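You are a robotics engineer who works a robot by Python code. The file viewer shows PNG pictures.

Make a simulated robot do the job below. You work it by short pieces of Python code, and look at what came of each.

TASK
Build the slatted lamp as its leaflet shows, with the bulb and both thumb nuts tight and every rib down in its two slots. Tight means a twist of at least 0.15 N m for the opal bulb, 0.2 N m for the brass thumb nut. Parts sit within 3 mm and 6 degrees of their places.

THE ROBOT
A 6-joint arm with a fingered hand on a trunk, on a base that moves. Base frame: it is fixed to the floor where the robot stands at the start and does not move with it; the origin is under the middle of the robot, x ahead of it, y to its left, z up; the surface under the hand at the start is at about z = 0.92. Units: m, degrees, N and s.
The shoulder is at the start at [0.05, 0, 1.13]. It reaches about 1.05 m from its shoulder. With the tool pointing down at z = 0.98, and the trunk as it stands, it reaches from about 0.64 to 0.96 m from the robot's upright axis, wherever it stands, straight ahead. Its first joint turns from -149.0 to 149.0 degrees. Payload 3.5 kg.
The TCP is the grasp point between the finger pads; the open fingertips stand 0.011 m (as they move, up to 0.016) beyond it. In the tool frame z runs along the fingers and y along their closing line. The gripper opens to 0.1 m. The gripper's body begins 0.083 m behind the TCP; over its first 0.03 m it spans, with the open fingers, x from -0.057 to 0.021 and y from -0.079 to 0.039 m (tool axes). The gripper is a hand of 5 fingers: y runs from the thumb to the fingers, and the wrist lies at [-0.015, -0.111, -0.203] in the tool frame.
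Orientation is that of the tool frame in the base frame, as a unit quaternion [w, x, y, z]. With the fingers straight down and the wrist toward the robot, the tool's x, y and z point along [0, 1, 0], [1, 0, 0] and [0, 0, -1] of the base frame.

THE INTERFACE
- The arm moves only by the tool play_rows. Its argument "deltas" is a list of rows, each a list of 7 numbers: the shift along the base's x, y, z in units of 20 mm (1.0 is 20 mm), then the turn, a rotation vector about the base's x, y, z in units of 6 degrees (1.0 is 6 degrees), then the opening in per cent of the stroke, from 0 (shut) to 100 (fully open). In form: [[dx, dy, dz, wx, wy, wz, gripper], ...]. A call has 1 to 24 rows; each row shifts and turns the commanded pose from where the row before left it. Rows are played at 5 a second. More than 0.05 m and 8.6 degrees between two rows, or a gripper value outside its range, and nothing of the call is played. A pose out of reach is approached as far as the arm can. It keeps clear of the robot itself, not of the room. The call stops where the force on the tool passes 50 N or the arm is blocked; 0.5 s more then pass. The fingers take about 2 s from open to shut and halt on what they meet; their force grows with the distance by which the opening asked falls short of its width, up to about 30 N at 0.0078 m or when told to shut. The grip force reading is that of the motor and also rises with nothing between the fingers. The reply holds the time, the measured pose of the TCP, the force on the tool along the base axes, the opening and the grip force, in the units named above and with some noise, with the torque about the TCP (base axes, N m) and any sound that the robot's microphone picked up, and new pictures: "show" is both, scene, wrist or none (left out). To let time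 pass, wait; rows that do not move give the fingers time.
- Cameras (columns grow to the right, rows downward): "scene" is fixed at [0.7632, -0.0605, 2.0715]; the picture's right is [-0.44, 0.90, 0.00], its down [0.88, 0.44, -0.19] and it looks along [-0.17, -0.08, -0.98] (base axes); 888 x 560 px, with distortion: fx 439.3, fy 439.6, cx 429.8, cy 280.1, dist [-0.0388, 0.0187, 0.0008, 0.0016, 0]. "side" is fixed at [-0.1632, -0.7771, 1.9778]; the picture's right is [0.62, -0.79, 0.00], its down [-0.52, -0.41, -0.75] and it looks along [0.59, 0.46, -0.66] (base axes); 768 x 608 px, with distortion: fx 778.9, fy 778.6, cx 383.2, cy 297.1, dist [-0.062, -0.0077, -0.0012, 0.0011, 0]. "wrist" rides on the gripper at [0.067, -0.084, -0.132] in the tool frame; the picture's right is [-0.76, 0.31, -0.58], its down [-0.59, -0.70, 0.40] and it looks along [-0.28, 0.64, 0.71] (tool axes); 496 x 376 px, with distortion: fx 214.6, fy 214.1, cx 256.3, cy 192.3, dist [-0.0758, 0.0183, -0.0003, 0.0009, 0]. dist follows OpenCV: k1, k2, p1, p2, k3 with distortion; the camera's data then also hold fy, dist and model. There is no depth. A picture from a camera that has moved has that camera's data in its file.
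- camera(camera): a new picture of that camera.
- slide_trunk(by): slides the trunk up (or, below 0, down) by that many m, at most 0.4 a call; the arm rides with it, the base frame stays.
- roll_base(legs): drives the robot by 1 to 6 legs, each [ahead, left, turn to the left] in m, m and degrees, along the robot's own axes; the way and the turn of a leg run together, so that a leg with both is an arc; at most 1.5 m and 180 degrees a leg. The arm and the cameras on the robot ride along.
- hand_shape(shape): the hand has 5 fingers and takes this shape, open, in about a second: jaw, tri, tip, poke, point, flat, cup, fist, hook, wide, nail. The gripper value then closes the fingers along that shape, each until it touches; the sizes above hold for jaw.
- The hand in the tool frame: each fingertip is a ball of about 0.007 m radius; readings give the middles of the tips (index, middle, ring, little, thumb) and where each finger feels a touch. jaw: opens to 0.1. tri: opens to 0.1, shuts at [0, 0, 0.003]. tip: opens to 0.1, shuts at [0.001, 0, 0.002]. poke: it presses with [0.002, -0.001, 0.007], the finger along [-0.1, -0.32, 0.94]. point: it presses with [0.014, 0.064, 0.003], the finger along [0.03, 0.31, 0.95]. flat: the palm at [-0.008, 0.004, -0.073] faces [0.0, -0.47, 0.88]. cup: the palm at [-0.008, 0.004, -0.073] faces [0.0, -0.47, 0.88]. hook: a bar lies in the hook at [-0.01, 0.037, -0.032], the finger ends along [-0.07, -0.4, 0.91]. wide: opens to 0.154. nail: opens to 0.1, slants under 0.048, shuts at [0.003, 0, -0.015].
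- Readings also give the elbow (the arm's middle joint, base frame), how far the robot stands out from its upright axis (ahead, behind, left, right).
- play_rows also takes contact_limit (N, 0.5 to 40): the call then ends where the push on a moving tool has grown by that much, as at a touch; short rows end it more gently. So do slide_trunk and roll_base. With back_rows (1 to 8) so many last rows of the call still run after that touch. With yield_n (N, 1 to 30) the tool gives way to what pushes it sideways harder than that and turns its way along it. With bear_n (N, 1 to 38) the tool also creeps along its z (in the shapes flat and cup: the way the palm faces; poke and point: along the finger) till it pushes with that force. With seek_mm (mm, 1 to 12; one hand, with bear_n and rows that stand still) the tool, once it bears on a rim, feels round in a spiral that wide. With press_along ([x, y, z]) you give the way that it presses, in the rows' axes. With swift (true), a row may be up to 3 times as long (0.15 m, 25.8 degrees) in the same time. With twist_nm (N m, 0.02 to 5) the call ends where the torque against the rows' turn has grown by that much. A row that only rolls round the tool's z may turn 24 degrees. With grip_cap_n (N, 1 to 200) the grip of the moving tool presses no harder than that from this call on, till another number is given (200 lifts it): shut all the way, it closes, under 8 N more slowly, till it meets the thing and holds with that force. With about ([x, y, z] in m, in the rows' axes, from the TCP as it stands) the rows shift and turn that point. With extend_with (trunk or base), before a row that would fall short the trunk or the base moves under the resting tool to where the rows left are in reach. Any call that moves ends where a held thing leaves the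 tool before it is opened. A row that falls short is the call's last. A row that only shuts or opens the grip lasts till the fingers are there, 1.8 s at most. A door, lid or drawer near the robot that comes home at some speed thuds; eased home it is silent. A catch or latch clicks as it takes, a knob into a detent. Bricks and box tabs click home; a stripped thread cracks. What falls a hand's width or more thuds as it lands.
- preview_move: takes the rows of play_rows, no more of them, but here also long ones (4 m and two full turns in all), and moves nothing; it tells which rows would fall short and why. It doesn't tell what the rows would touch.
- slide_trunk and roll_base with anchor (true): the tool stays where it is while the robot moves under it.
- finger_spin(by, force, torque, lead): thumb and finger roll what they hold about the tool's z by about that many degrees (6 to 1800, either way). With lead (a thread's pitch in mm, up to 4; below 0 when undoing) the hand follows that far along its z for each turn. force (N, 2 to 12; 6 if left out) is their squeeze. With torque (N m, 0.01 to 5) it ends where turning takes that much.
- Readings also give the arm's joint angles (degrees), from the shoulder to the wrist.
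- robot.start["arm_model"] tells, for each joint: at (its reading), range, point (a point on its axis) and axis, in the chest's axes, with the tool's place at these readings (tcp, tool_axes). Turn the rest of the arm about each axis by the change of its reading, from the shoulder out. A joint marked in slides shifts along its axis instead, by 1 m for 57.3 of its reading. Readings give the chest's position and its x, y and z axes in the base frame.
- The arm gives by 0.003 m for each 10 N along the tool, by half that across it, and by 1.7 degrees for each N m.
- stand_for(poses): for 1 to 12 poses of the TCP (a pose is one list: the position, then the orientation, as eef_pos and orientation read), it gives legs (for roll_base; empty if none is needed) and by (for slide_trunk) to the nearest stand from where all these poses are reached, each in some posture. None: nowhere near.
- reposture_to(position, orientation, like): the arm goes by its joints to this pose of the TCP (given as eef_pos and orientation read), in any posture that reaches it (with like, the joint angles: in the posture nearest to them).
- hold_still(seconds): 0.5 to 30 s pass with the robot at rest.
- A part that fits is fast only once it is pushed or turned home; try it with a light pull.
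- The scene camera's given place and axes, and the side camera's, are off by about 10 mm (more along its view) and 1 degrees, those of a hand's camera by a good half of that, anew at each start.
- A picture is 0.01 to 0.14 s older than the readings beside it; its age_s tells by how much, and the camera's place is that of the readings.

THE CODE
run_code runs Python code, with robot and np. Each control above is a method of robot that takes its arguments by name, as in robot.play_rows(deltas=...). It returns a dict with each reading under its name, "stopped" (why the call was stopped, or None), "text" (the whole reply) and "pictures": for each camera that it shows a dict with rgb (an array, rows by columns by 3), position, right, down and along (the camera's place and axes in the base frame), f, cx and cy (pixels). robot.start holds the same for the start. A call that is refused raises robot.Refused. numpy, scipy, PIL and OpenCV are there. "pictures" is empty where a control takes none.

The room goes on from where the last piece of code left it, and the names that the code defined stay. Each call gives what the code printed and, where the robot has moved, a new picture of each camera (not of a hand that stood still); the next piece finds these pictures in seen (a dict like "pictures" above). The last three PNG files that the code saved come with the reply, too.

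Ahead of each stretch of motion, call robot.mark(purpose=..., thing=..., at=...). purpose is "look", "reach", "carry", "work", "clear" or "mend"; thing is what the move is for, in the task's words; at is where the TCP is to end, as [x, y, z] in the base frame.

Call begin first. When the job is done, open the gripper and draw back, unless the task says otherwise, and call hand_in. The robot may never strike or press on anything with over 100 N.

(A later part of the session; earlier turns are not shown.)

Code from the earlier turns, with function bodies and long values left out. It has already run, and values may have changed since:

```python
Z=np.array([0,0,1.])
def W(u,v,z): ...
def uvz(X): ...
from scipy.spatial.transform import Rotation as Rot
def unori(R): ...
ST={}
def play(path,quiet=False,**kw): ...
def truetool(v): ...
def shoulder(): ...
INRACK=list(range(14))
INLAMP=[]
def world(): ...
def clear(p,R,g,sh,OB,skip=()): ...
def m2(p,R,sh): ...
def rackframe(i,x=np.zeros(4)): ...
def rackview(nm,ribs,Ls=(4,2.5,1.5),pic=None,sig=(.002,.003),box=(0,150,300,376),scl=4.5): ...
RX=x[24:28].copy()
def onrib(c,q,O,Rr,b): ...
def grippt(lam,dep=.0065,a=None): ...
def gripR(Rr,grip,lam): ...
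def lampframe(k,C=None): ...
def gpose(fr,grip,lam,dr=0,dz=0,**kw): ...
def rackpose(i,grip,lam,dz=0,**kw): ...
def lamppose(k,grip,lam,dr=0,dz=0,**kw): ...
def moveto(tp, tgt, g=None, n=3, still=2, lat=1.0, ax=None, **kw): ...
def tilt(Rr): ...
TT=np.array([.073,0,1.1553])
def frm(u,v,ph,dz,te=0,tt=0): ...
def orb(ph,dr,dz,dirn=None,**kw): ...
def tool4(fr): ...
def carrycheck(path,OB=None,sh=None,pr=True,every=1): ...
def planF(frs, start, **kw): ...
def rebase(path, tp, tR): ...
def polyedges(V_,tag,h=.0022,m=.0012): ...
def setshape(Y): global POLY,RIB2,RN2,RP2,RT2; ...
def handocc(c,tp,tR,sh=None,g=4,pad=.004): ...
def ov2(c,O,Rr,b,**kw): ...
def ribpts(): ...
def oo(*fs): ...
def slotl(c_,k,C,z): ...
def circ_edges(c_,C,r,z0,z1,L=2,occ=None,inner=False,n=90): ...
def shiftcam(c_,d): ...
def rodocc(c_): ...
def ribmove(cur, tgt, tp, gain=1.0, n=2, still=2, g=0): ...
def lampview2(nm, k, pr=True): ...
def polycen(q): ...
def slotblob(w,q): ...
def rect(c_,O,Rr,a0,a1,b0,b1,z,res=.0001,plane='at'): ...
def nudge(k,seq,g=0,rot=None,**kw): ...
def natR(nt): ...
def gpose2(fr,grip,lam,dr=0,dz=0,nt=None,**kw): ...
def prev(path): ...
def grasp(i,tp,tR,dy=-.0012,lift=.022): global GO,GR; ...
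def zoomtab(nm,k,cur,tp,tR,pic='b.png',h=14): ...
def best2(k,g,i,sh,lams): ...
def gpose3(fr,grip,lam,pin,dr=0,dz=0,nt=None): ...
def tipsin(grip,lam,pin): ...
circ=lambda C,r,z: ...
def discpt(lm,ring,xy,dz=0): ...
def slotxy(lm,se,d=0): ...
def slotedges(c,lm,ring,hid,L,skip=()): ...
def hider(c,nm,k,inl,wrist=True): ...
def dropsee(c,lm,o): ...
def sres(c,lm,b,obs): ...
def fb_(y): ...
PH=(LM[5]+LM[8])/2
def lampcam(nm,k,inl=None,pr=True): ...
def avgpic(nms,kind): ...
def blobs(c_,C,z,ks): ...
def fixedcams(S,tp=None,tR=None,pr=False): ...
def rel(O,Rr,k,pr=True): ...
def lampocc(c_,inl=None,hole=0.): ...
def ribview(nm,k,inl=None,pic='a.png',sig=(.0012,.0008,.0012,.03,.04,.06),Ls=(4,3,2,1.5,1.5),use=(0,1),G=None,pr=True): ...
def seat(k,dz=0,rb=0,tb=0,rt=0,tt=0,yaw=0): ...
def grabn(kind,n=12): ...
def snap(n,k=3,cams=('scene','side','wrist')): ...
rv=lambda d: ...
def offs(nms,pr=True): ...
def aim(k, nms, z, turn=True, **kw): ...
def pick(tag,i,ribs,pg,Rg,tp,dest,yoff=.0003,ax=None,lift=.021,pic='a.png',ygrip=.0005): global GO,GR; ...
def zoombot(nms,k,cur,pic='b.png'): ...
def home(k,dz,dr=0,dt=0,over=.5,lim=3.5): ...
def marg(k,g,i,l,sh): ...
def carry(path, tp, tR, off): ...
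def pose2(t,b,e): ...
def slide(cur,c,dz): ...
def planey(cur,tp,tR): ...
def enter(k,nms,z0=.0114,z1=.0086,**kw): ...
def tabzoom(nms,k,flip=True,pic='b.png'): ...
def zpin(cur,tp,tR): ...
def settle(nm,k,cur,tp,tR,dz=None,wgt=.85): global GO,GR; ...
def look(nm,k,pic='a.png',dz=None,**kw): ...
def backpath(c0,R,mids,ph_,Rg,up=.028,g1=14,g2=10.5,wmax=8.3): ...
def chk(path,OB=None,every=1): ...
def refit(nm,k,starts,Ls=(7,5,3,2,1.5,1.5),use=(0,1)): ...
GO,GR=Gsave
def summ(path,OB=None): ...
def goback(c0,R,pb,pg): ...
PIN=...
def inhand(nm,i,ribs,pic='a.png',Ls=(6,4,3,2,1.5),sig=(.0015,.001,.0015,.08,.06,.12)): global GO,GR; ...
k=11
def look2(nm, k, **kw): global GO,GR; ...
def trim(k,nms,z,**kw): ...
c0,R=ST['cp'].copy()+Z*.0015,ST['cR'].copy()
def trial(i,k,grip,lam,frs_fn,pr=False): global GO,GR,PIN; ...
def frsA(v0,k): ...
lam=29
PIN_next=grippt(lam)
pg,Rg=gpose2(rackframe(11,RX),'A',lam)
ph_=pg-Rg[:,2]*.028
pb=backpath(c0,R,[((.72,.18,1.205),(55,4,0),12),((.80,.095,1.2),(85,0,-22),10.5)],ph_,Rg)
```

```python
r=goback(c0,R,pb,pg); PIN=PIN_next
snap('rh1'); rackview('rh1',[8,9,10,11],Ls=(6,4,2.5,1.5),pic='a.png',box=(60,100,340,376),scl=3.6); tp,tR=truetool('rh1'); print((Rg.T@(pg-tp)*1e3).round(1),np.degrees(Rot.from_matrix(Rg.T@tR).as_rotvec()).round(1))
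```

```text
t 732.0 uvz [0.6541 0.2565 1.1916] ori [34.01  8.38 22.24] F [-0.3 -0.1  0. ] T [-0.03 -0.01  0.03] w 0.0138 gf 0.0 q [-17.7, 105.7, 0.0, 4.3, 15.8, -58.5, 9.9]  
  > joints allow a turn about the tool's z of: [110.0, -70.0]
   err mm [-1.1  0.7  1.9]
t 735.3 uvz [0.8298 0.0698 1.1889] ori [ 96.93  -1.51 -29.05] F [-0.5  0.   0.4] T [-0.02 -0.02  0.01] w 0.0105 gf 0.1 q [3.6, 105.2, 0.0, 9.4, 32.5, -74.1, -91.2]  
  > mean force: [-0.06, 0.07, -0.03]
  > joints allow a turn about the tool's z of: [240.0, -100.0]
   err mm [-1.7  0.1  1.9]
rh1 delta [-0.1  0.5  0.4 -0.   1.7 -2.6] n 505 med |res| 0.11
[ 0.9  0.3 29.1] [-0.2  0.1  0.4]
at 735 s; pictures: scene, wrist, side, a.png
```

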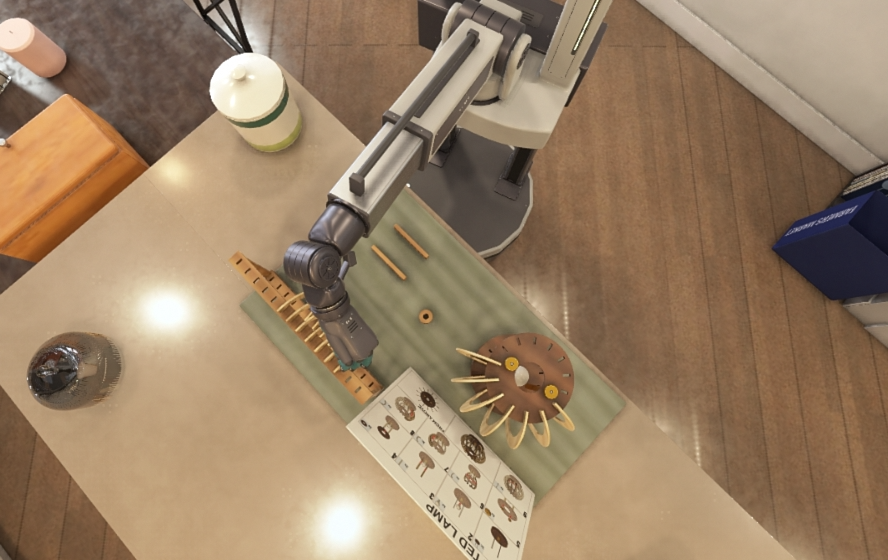

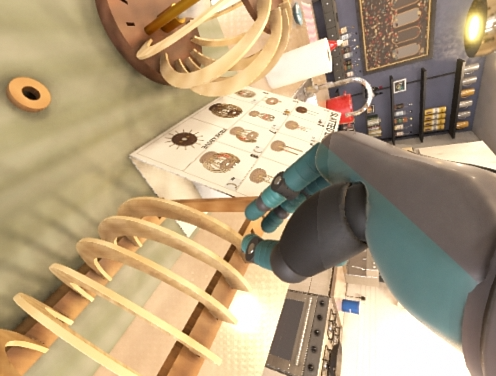

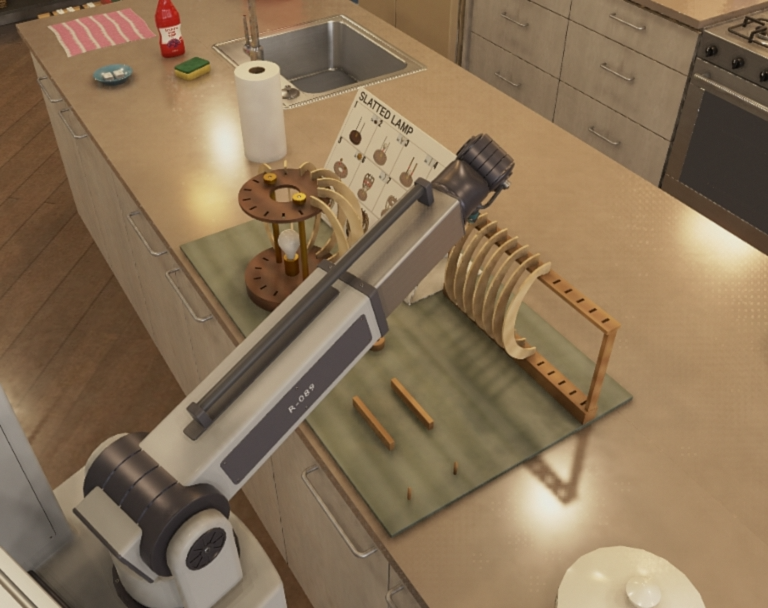

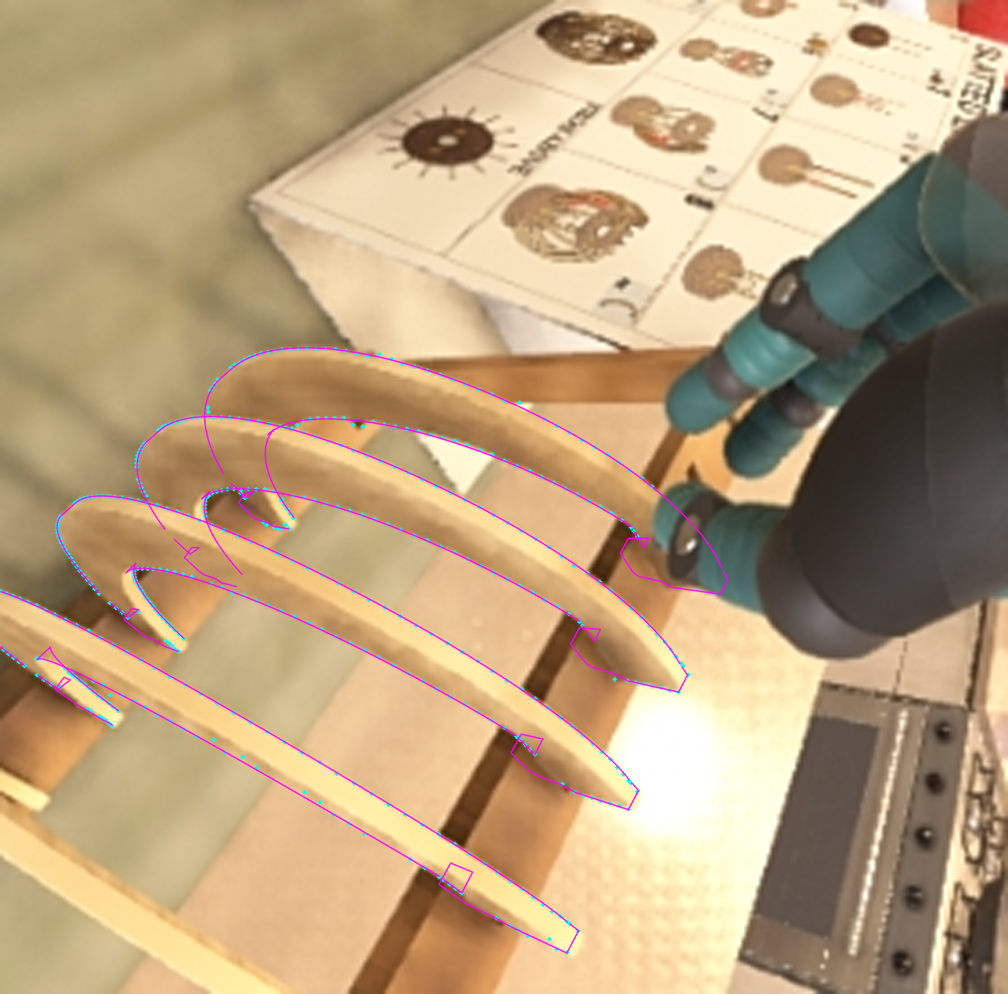

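```python
k=4
O_,R_=seat(k); dest=O_+R_@[PIN[0],0,PIN[1]]
res=pick('rh',11,[8,9,10,11],pg,Rg,tp,dest)
if res: cur,tp,tR=res; ZP=zpin(cur,tp,tR); print(ZP,PIN)
```

```text
t 736.5 uvz [0.8425 0.072  1.1626] ori [ 96.93  -1.51 -29.05] F [0.6 0.5 0.6] T [ 0.02 -0.03 -0.03] w 0.0105 gf 0.0 q [3.8, 102.7, 0.0, 9.8, 33.1, -72.1, -92.7]  
  > mean force: [-0.12, 0.14, 0.35]
  > joints allow a turn about the tool's z of: [240.0, -100.0]
   err mm [-2.3  0.9  1.5]
rh2 delta [ 0.1  1.2  0.8 -0.1  2.2 -2. ] n 458 med |res| 0.14
left to go (tool xyz) mm [-0.6 -1.  -0.1]
t 737.9 uvz [0.8443 0.0692 1.1613] ori [ 96.93  -1.51 -29.05] F [0.6 1.1 0. ] T [-0.01  0.02  0.01] w 0.0001 gf 11.3 q [4.0, 102.7, 0.0, 9.8, 33.1, -72.2, -92.9]  
  > mean force: [-0.11, 0.72, 0.25]
  > touch: [[0.0084, 0.0025, 0.0022], [-0.0091, 0.0006, 0.0039], -, -, [0.0, -0.0033, 0.0027]]
  > joints allow a turn about the tool's z of: [240.0, -100.0]
   err mm [-1.1 -0.4 -0.2]
t 739.1 uvz [0.844  0.0697 1.1824] ori [ 96.93  -1.51 -29.05] F [ 0.2 -0.3 -0.5] T [-0.01 -0.    0.  ] w 0.0035 gf 12.0 q [4.1, 104.5, 0.0, 10.1, 32.9, -73.8, -91.9]  
  > mean force: [-0.06, -0.17, 0.13]
  > touch: [[0.0083, 0.0022, 0.002], [-0.009, 0.0, 0.0039], -, -, [-0.0003, -0.003, 0.0026]]
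  > joints allow a turn about the tool's z of: [240.0, -100.0]
   err mm [-1.4  0.1 -0.1]
[[0.0078, 0.0067, 0.0016], [-0.0085, 0.0048, 0.0034], [-0.0236, -0.0183, -0.0545], [-0.0318, -0.017, -0.0637], [-0.0001, -0.0082, 0.003]]
rh3 delta [ 1.   0.2  0.4 -0.2 -1.  -1.2] n 401 med |res| 0.12
  57.0 (0, 0, 7) [-0.8  0.3  0.2] [ 1.2  0.1 -1.7]
  56.5 (0, 0, 0) [-0.8  0.2  0.2] [ 1.1  0.  -1.7]
  54.8 (0, 0, -7) [ 0.1  2.7 -1.5] [ 4.7 -0.7 -7.4]
  41.3 (-4, 0, 0) [-3.   0.   4.2] [ 0.1 -0.3  0.3]
  40.6 (-4, 0, -7) [-3.1  0.1  4.3] [ 0.1 -0.3  0.3]
normal [ 0.117 -0.993 -0.024] pin in tool [1.9 0.6 3.9] top tab [0.8699 0.0699 1.175 ] bottom [0.8716 0.0725 0.9812]
1.161668315088677 [0.097  1.1599]
at 739 s; pictures: scene, wrist, side, a.png
```

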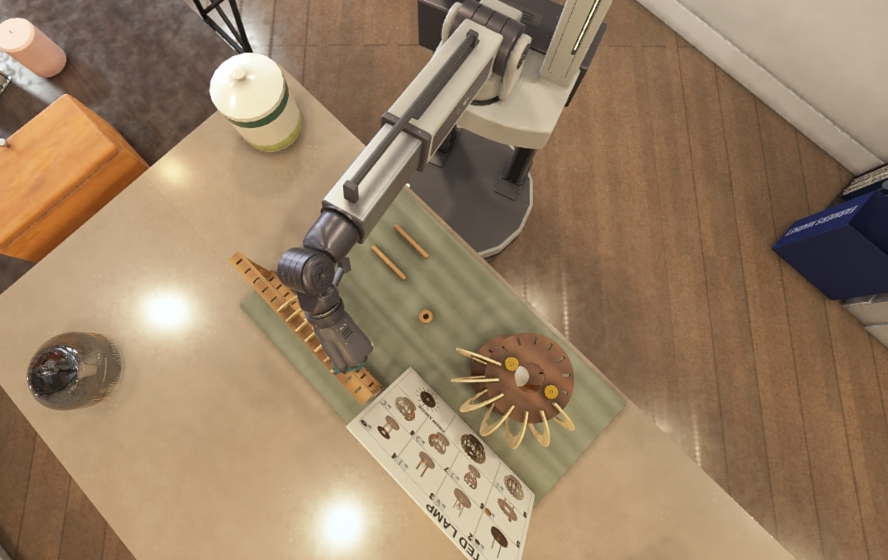

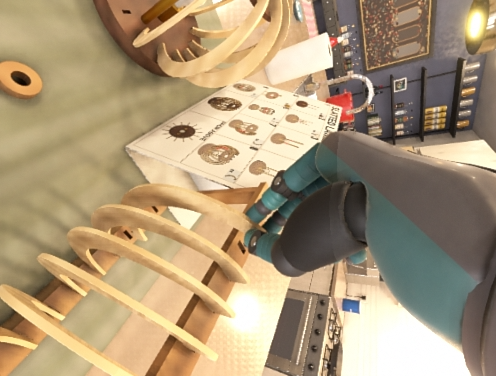

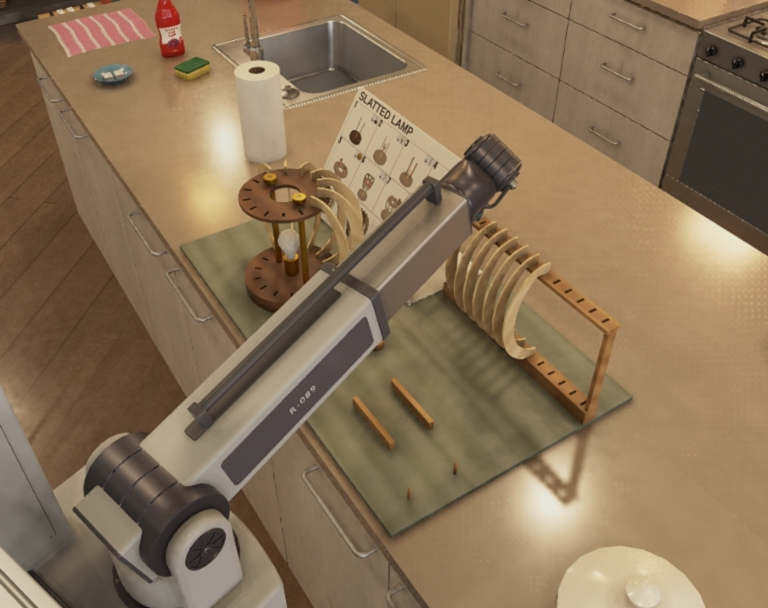

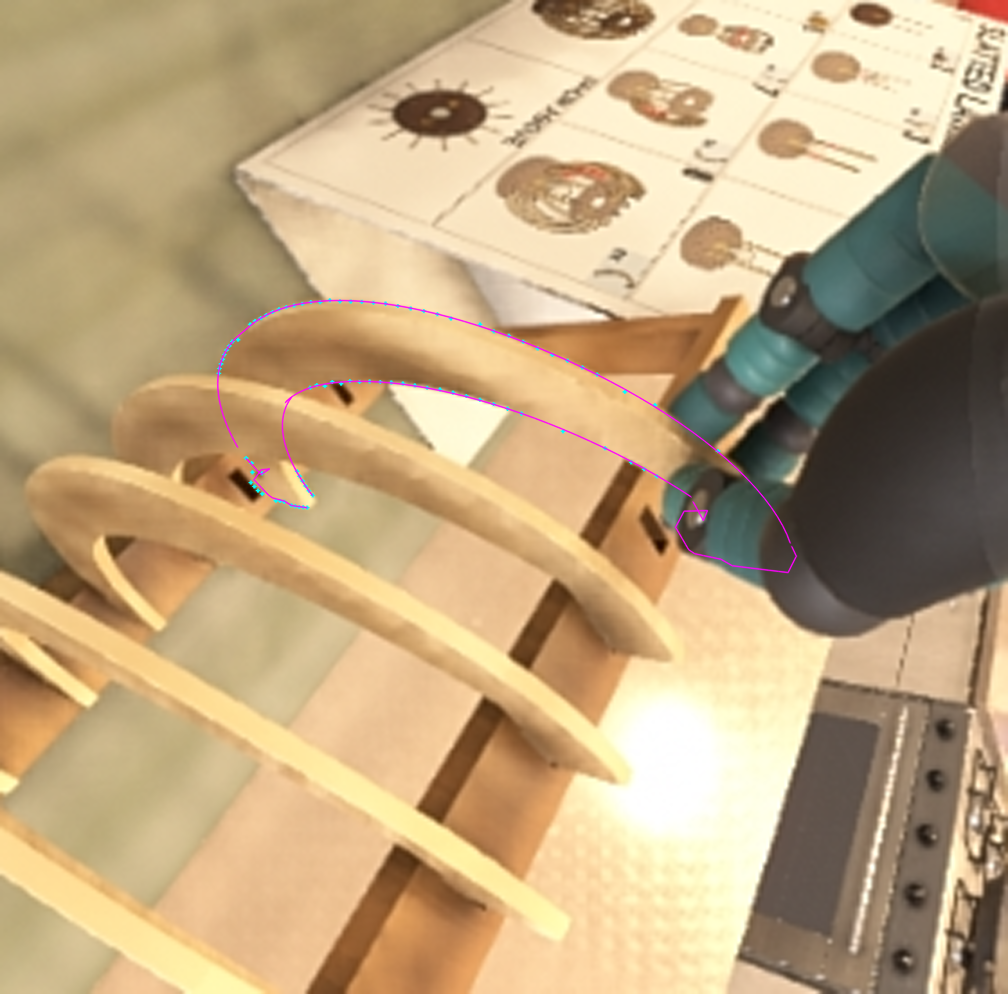

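```python
phi=PH+k*360/14; v0=uvz(cur[0]+cur[1]@TT)[1]
frs=frsA(v0,k); frs[-1]=seat(k,.0132)
path=planF(frs,cur,wmax=8.2); cc=carrycheck(path,pr=False); print(len(path),cc)
if cc[0].min()>4 and cc[1][0]>.0015:
    r=carry(path,tp,tR,W(-.7,1.3,1.4)*1e-3)
    if r and not r['stopped']: ZP=1.1605; cur,tp,tR=look2('rh4',k)
```

```text
23 (array([10.1, 20.4]), (0.002352324444233422, 'rib', 'lamp'), (0.015269536222780891, 'thumb', 'lamp'))
t 744.2 uvz [0.5791 0.4406 1.1764] ori [ 29.63  -2.25 -28.92] F [ 0.4 -0.8  0.5] T [-0.02  0.    0.  ] w 0.0033 gf 12.2 q [-47.7, 102.3, 0.0, 15.5, -41.4, -86.7, 24.6]  
  > touch: [[0.0102, 0.002, 0.0017], [-0.0064, -0.0006, 0.0027], -, -, [0.0015, -0.0033, 0.0025]]
  > joints allow a turn about the tool's z of: [50.0, -80.0]
   err mm [-1.8  0.5  0.4]
[(32, [-0.9, -1.8, -9.2]), (34, [-0.9, -1.6, -8.4]), (94, [-4.2, -0.8, -3.3]), (34, [-0.9, -1.5, -8.3]), (34, [-1.0, -1.5, -9.2])]
rh4 delta [ 1.5 -0.3 -0.1 -1.9  1.6  2.9] sd [0.14 0.23 0.2  0.9  0.57 0.53] n [68, 98] med 0.09
 prior   bottom (r,t,z) mm [  0.91 -12.03  12.81]  top [-0.6   2.2  12.41]  rot (e,t,z) [-4.28 -0.36 -3.21]
rib fit: shift mm [0.46 1.06 2.32] turn [-0.08 -0.12  0.24] bias px [-0.05 -0.08  0.04] n [128, 33, 137] med 0.10 sd [0.32 0.16 0.32 0.05 0.18 0.16]
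   bottom (r,t,z) mm [  1.84 -11.25  15.03]  top [-0.07  3.28 14.6 ]  rot (e,t,z) [-4.37 -0.47 -2.96]
 by pick height dz -1.00 used -0.85; plane y -0.96 fingers -1.02   bottom (r,t,z) mm [  1.48 -11.56  14.15]  top [-1.26  2.44 13.75]  rot (e,t,z) [-4.2  -0.72 -2.95]
 off rh4 [-0.97 -0.79  0.91] [-0.22 -0.07  0.1 ]
at 744 s; pictures: scene, wrist, side, a.png
```

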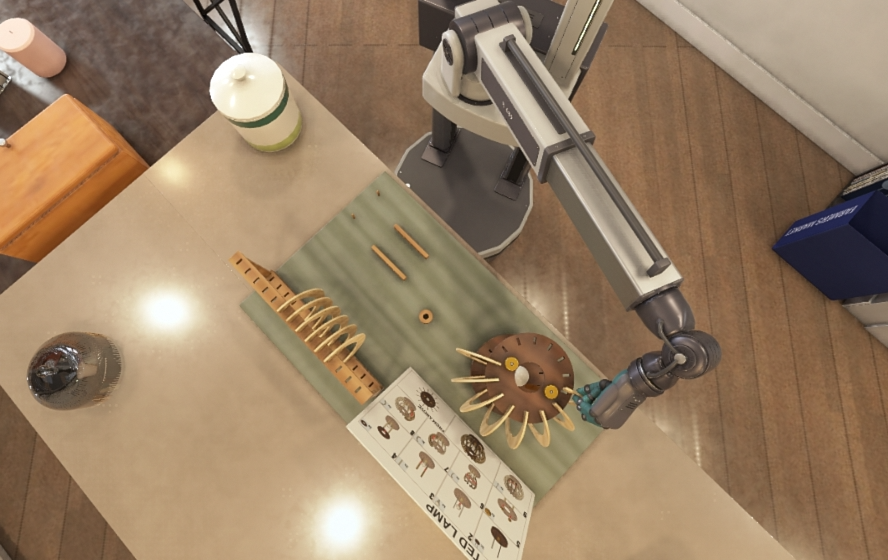

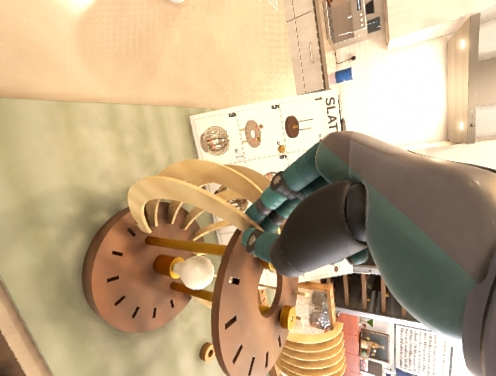

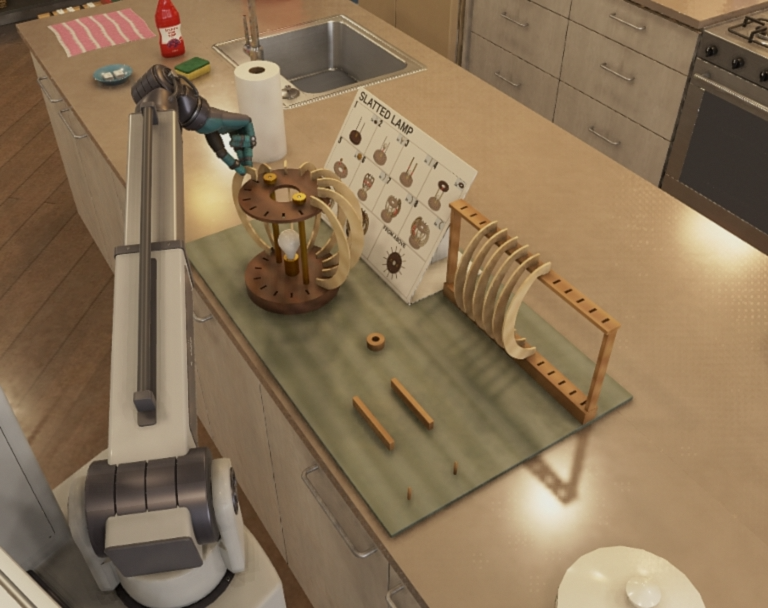

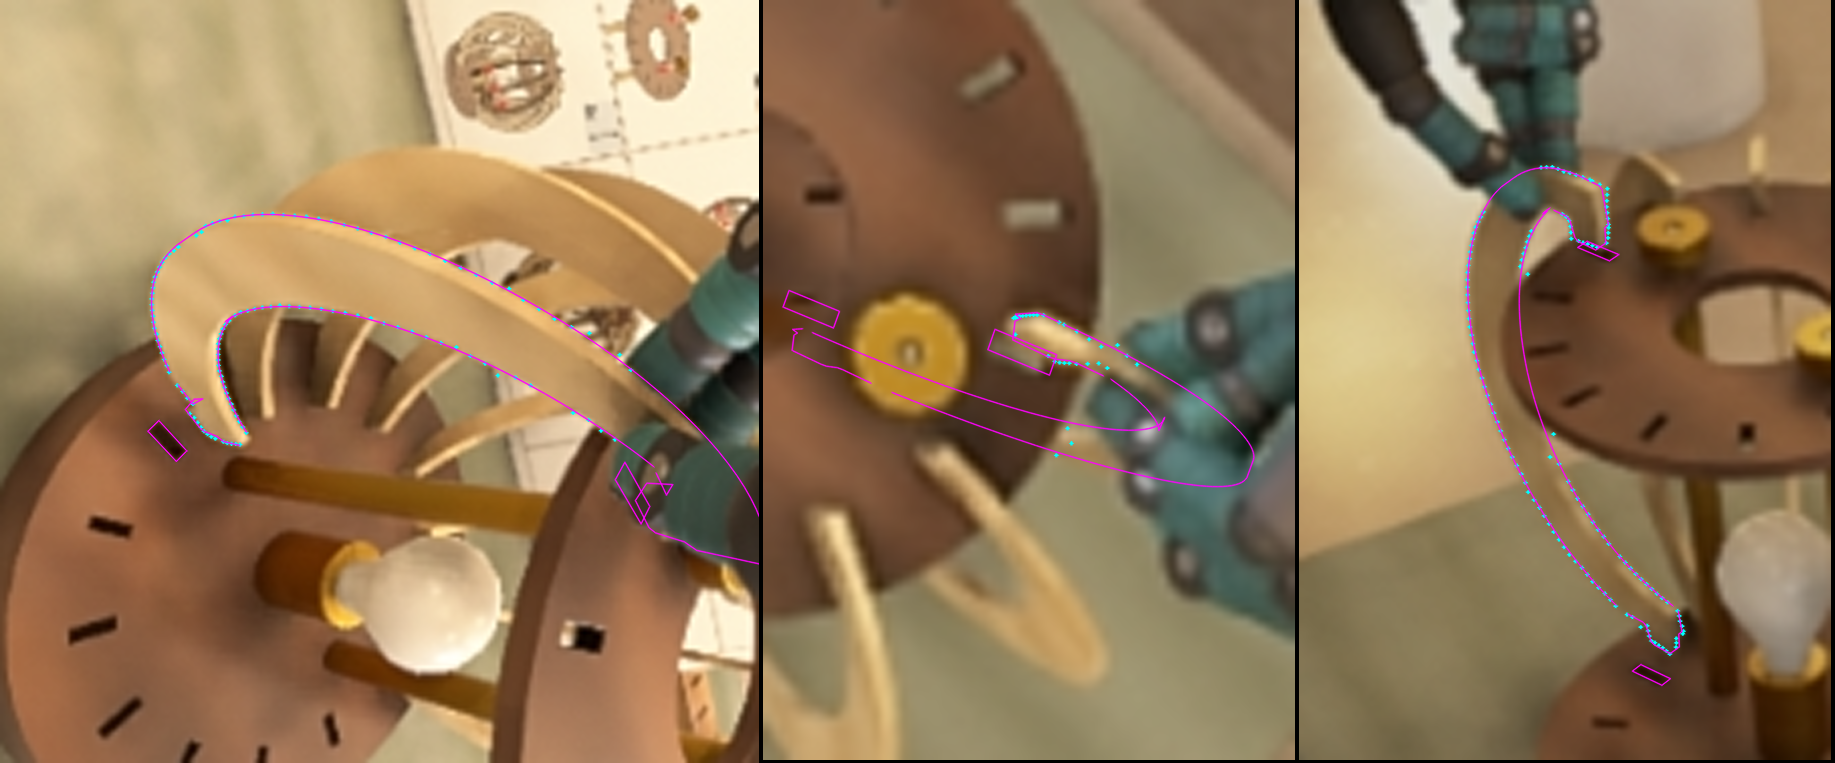

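```python
cur,tp,tR=ribview('rh4',k,pic=None); cur=settle('rh4',k,cur,tp,tR,dz=-.0002); ZP=zpin(cur,tp,tR); print(ZP)
c0,Rc=aim(k,['rh4'],.0122); print(unori(Rc),m2(c0,Rc,shoulder()),clear(c0,Rc,4,shoulder(),world())[:2])
mid=((ST['cp']+c0)/2+Z*.0005,Rot.from_rotvec(Rot.from_matrix(Rc@ST['cR'].T).as_rotvec()*.55).as_matrix()@ST['cR'],0)
r=play([mid]+[(c0,Rc,0)]*3)
cur,tp,tR=look('rh5',k,dz=-.0002)
```

```text
rh4 delta [ 1.5 -0.3 -0.1 -1.9  1.6  2.9] sd [0.14 0.23 0.2  0.9  0.57 0.53] n [68, 98] med 0.09
 prior   bottom (r,t,z) mm [  1.48 -11.56  14.15]  top [-1.26  2.44 13.75]  rot (e,t,z) [-4.2  -0.72 -2.95]
rib fit: shift mm [1.26 0.85 0.76] turn [-0.16  0.27  0.03] bias px [-0.05 -0.05  0.04] n [128, 32, 138] med 0.10 sd [0.32 0.15 0.32 0.05 0.18 0.16]
   bottom (r,t,z) mm [  1.77 -11.26  15.01]  top [-0.04  3.24 14.58]  rot (e,t,z) [-4.36 -0.44 -2.94]
 by pick height dz -0.96 used -0.20; plane y -1.61 fingers -1.02   bottom (r,t,z) mm [  1.69 -11.33  14.8 ]  top [-0.32  3.04 14.38]  rot (e,t,z) [-4.32 -0.5  -2.94]
1.159752777437719
 off rh4 [-0.97 -0.79  0.91] [-0.22 -0.07  0.1 ]
[ 35.0192  -7.0939 -28.5802] [27.6018 52.3412] [(0.011712165621233277, 'index', 'lamp'), (0.011721461742674952, 'thumb', 'lamp')]
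t 745.0 uvz [0.5817 0.4416 1.1735] ori [ 34.95  -7.03 -29.04] F [0.2 0.4 0.4] T [ 0.   -0.03  0.  ] w 0.0 gf 12.4 q [-46.8, 102.5, 0.0, 16.1, -37.9, -87.5, 19.6]  
  > mean force: [0.33, 0.19, -0.19]
  > touch: [[0.0104, 0.0022, 0.0019], [-0.0049, -0.0013, 0.0026], -, -, [0.0003, -0.0046, 0.0028]]
  > joints allow a turn about the tool's z of: [50.0, -70.0]
   err mm [-1.8 -0.2 -0.1]
rh5 delta [ 0.8  0.8 -0.1 -3.1  0.1  3.8] sd [0.13 0.23 0.17 0.98 0.48 0.62] n [56, 85] med 0.09
 prior   bottom (r,t,z) mm [-0.46 -1.05 11.63]  top [-0.19 -1.06 11.77]  rot (e,t,z) [-0.07  0.28  0.08]
rib fit: shift mm [0.04 0.48 0.06] turn [-0.09  1.14  0.93] bias px [-0.05  0.04 -0.02] n [127, 35, 131] med 0.13 sd [0.27 0.13 0.26 0.05 0.15 0.14]
   bottom (r,t,z) mm [-4.54 -1.34 12.24]  top [-0.41 -1.   12.32]  rot (e,t,z) [-0.17  1.42  1.01]
 by pick height dz -0.12 used -0.20; plane y -1.85 fingers -1.35   bottom (r,t,z) mm [-4.62 -1.4  12.03]  top [-0.67 -1.19 12.12]  rot (e,t,z) [-0.13  1.37  1.01]
 off rh5 [ 0.02 -0.52  0.31] [-0.3  -0.1   0.18]
at 745 s; pictures: scene, wrist, side, a.png
```

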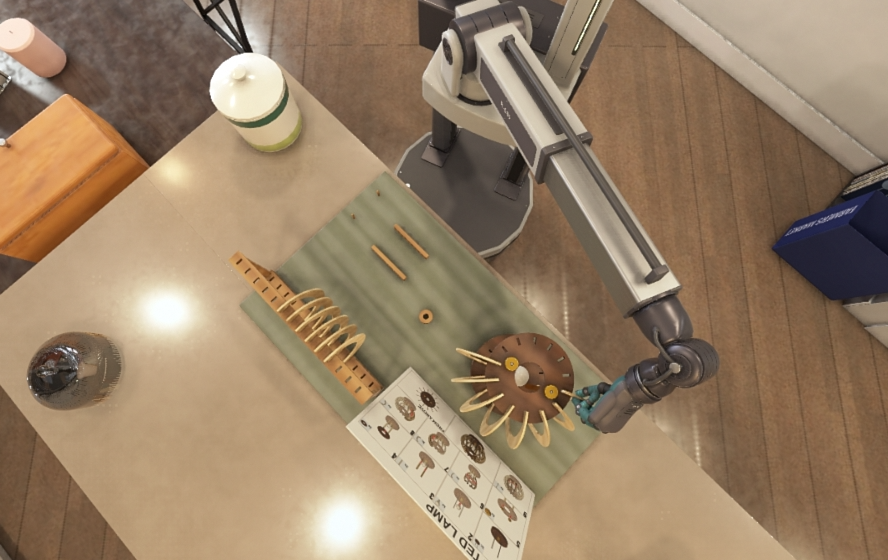

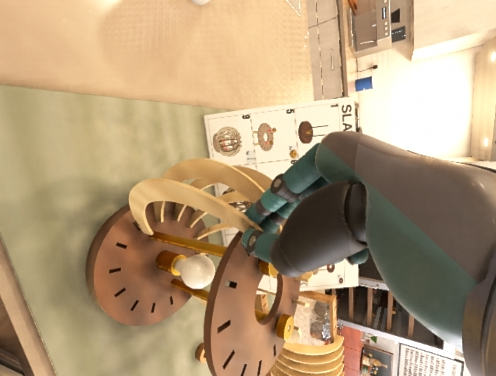

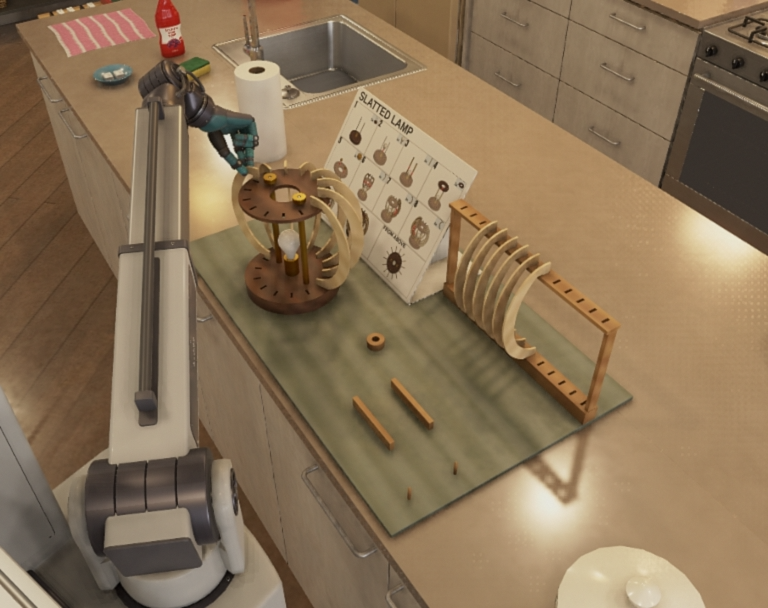

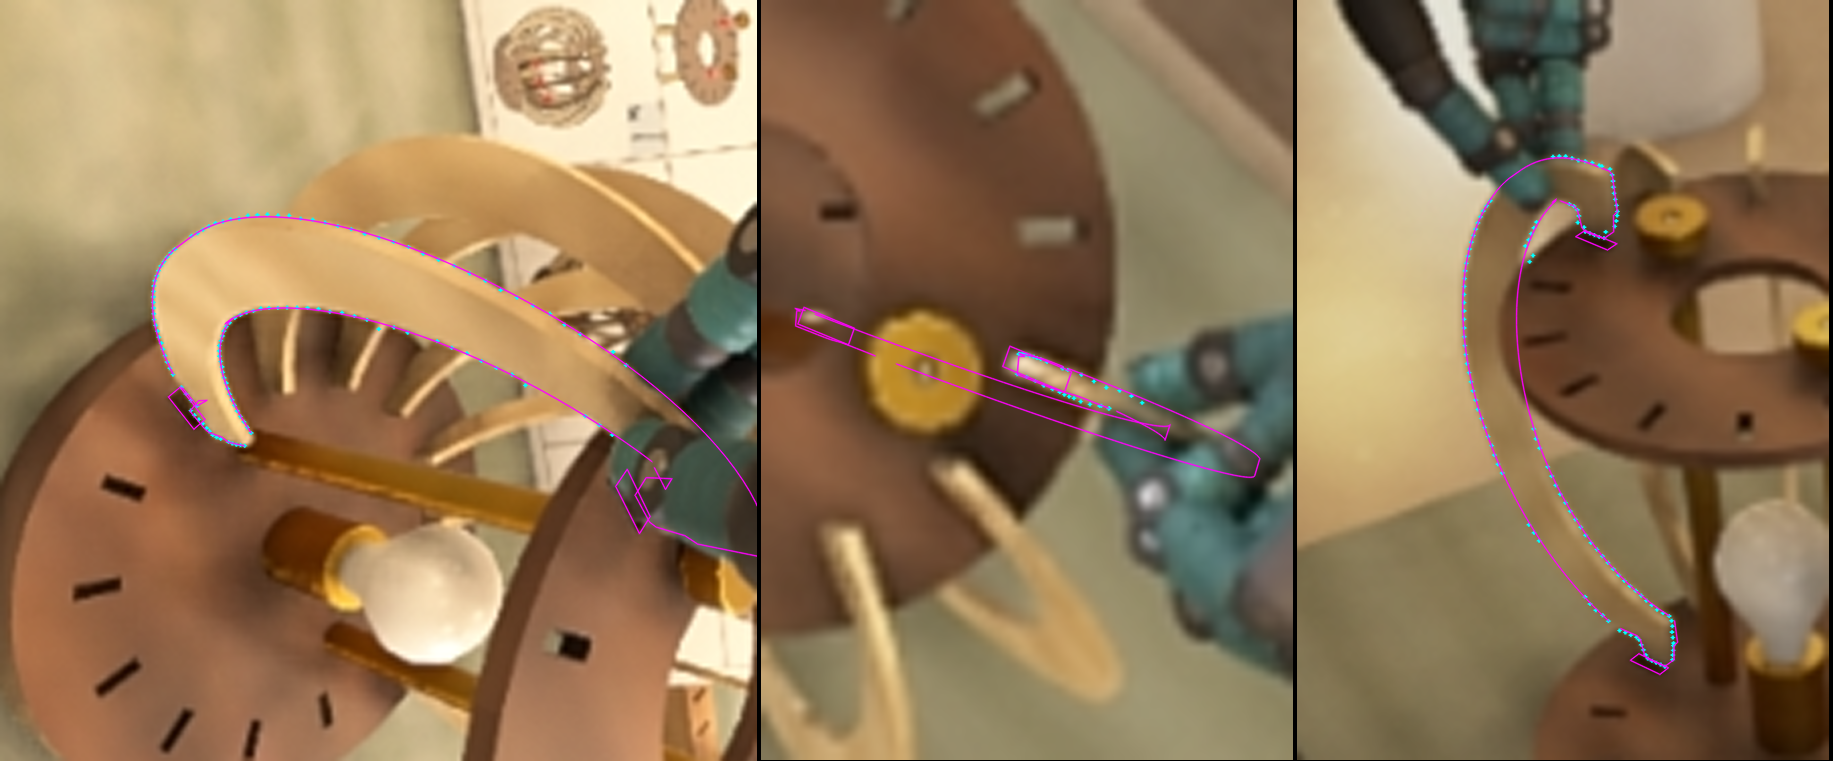

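```python
r=trim(k,['rh4','rh5','rh5'],.0114,rb=.6)
cur,tp,tR=look('rh6',k,dz=-.0001)
```

```text
off rh4 [-0.97 -0.79  0.91] [-0.22 -0.07  0.1 ]
 off rh5 [ 0.02 -0.52  0.31] [-0.3  -0.1   0.18]
 off rh5 [ 0.02 -0.52  0.31] [-0.3  -0.1   0.18]
move [ 0.22  0.41 -0.23] [ 0.05 -1.31 -0.97]
t 745.9 uvz [0.5812 0.4425 1.1733] ori [ 33.6   -6.68 -27.33] F [ 0.1 -0.3  1. ] T [0.04 0.03 0.01] w 0.0 gf 11.9 q [-46.6, 102.7, 0.0, 16.0, -37.0, -87.5, 21.0]  
  > mean force: [-0.2, 0.16, -0.3]
  > touch: [[0.0103, 0.0017, 0.002], [-0.0071, -0.0012, 0.003], -, -, [0.0012, -0.0037, 0.0028]]
  > joints allow a turn about the tool's z of: [50.0, -70.0]
   err mm [-1.9  0.6 -0. ]
rh6 delta [-0.1  0.1 -0.4 -2.6  1.1  3.2] sd [0.14 0.23 0.19 0.97 0.52 0.71] n [59, 84] med 0.07
 prior   bottom (r,t,z) mm [ 1.96  0.35 11.63]  top [ 0.74  0.22 11.77]  rot (e,t,z) [-0.04 -0.16  0.02]
rib fit: shift mm [0.1  0.11 0.2 ] turn [-0.01  0.03  0.1 ] bias px [-0.06 -0.05 -0.04] n [129, 36, 131] med 0.13 sd [0.27 0.13 0.27 0.05 0.15 0.15]
   bottom (r,t,z) mm [ 1.94  0.4  11.85]  top [ 0.83  0.29 11.99]  rot (e,t,z) [-0.04 -0.12  0.12]
 by pick height dz -0.14 used -0.10; plane y -1.87 fingers -1.35   bottom (r,t,z) mm [ 1.9   0.37 11.75]  top [ 0.71  0.2  11.89]  rot (e,t,z) [-0.03 -0.15  0.12]
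 off rh6 [-0.78 -0.06  0.81] [-0.1   0.02  0.16]
at 746 s; pictures: scene, wrist, side, a.png
```

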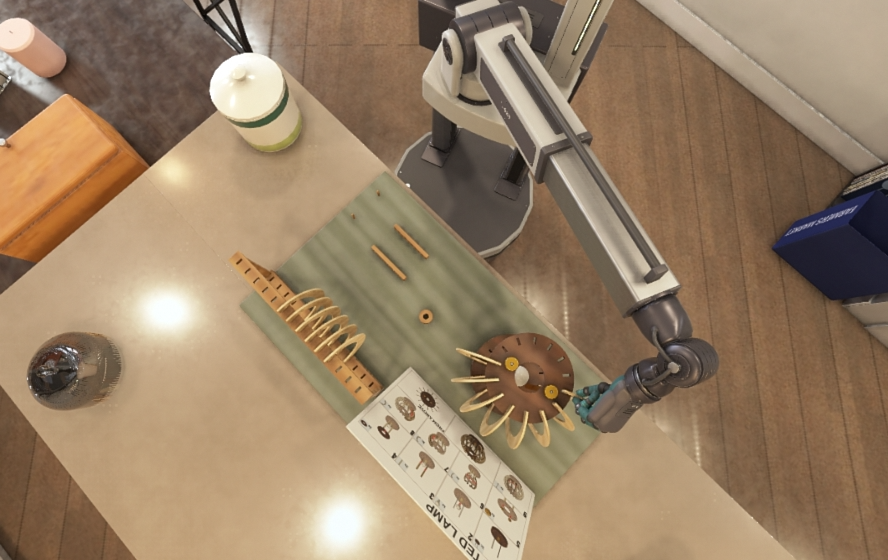

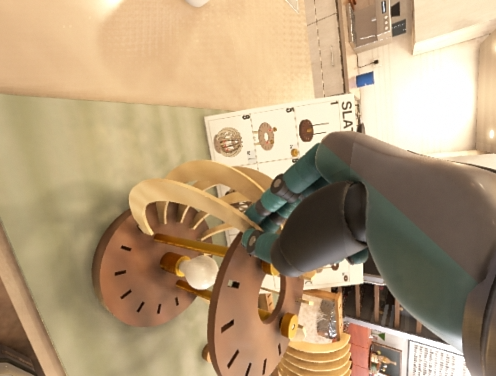

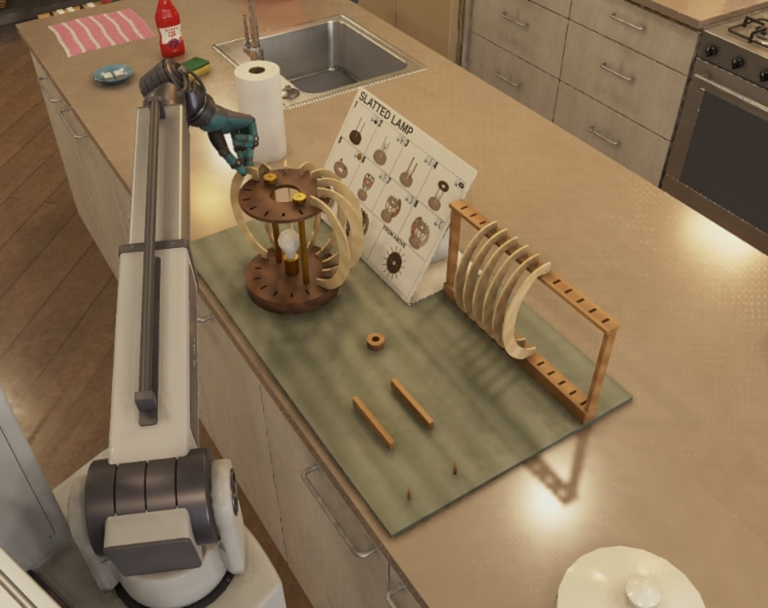

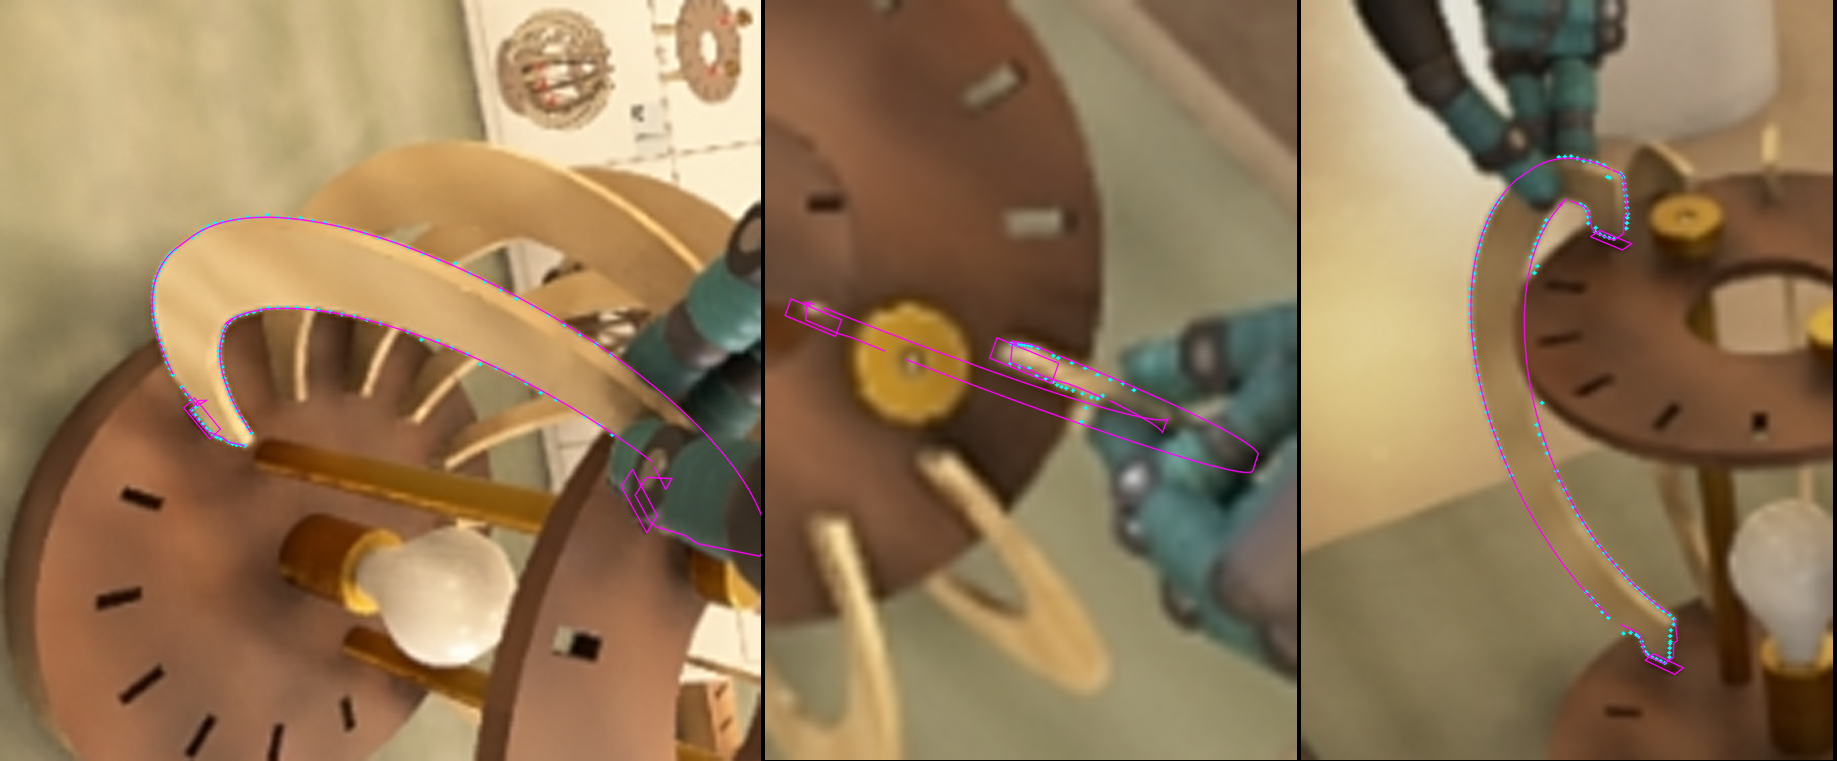

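```python
r=nudge(k,[(-.6,-.25,-.4),(-.6,-.25,-1.0),(-.6,-.25,-2.0),(-.6,-.25,-2.9),(-.6,-.25,-2.9),(-.6,-.25,-2.9)])
cur,tp,tR=look('rh7',k,dz=-.0001)
```

```text
t 747.4 uvz [0.5831 0.4425 1.1701] ori [ 33.6   -6.68 -27.33] F [ 0.3  0.4 -0.4] T [ 0.03  0.01 -0.02] w 0.0 gf 11.3 q [-46.5, 102.4, 0.0, 16.0, -37.0, -87.3, 21.1]  
  > mean force: [-0.2, -0.11, -0.57]
  > touch: [[0.0093, 0.0019, 0.0018], [-0.0055, -0.0009, 0.0027], -, -, [0.0008, -0.004, 0.0028]]
  > joints allow a turn about the tool's z of: [50.0, -70.0]
   err mm [-0.4  1.1 -0.3]
rh7 delta [ 0.8  0.7  0.9 -1.5  1.3  3.9] sd [0.16 0.24 0.2  1.04 0.63 0.71] n [55, 84] med 0.09
 prior   bottom (r,t,z) mm [1.4  0.15 8.58]  top [0.36 0.04 8.72]  rot (e,t,z) [-0.04 -0.1   0.06]
rib fit: shift mm [0.1  0.06 0.01] turn [ 0.02  0.06 -0.09] bias px [-0.03 -0.02 -0.02] n [125, 35, 126] med 0.13 sd [0.26 0.12 0.27 0.05 0.15 0.15]
   bottom (r,t,z) mm [1.28 0.32 8.62]  top [0.45 0.14 8.76]  rot (e,t,z) [-0.03 -0.04 -0.03]
 by pick height dz -0.06 used -0.10; plane y -1.84 fingers -1.35   bottom (r,t,z) mm [1.24 0.29 8.52]  top [0.32 0.05 8.66]  rot (e,t,z) [-0.01 -0.07 -0.03]
 off rh7 [-0.95  0.16  0.53] [-0.14 -0.02  0.1 ]
at 747 s; pictures: scene, wrist, side, a.png
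```

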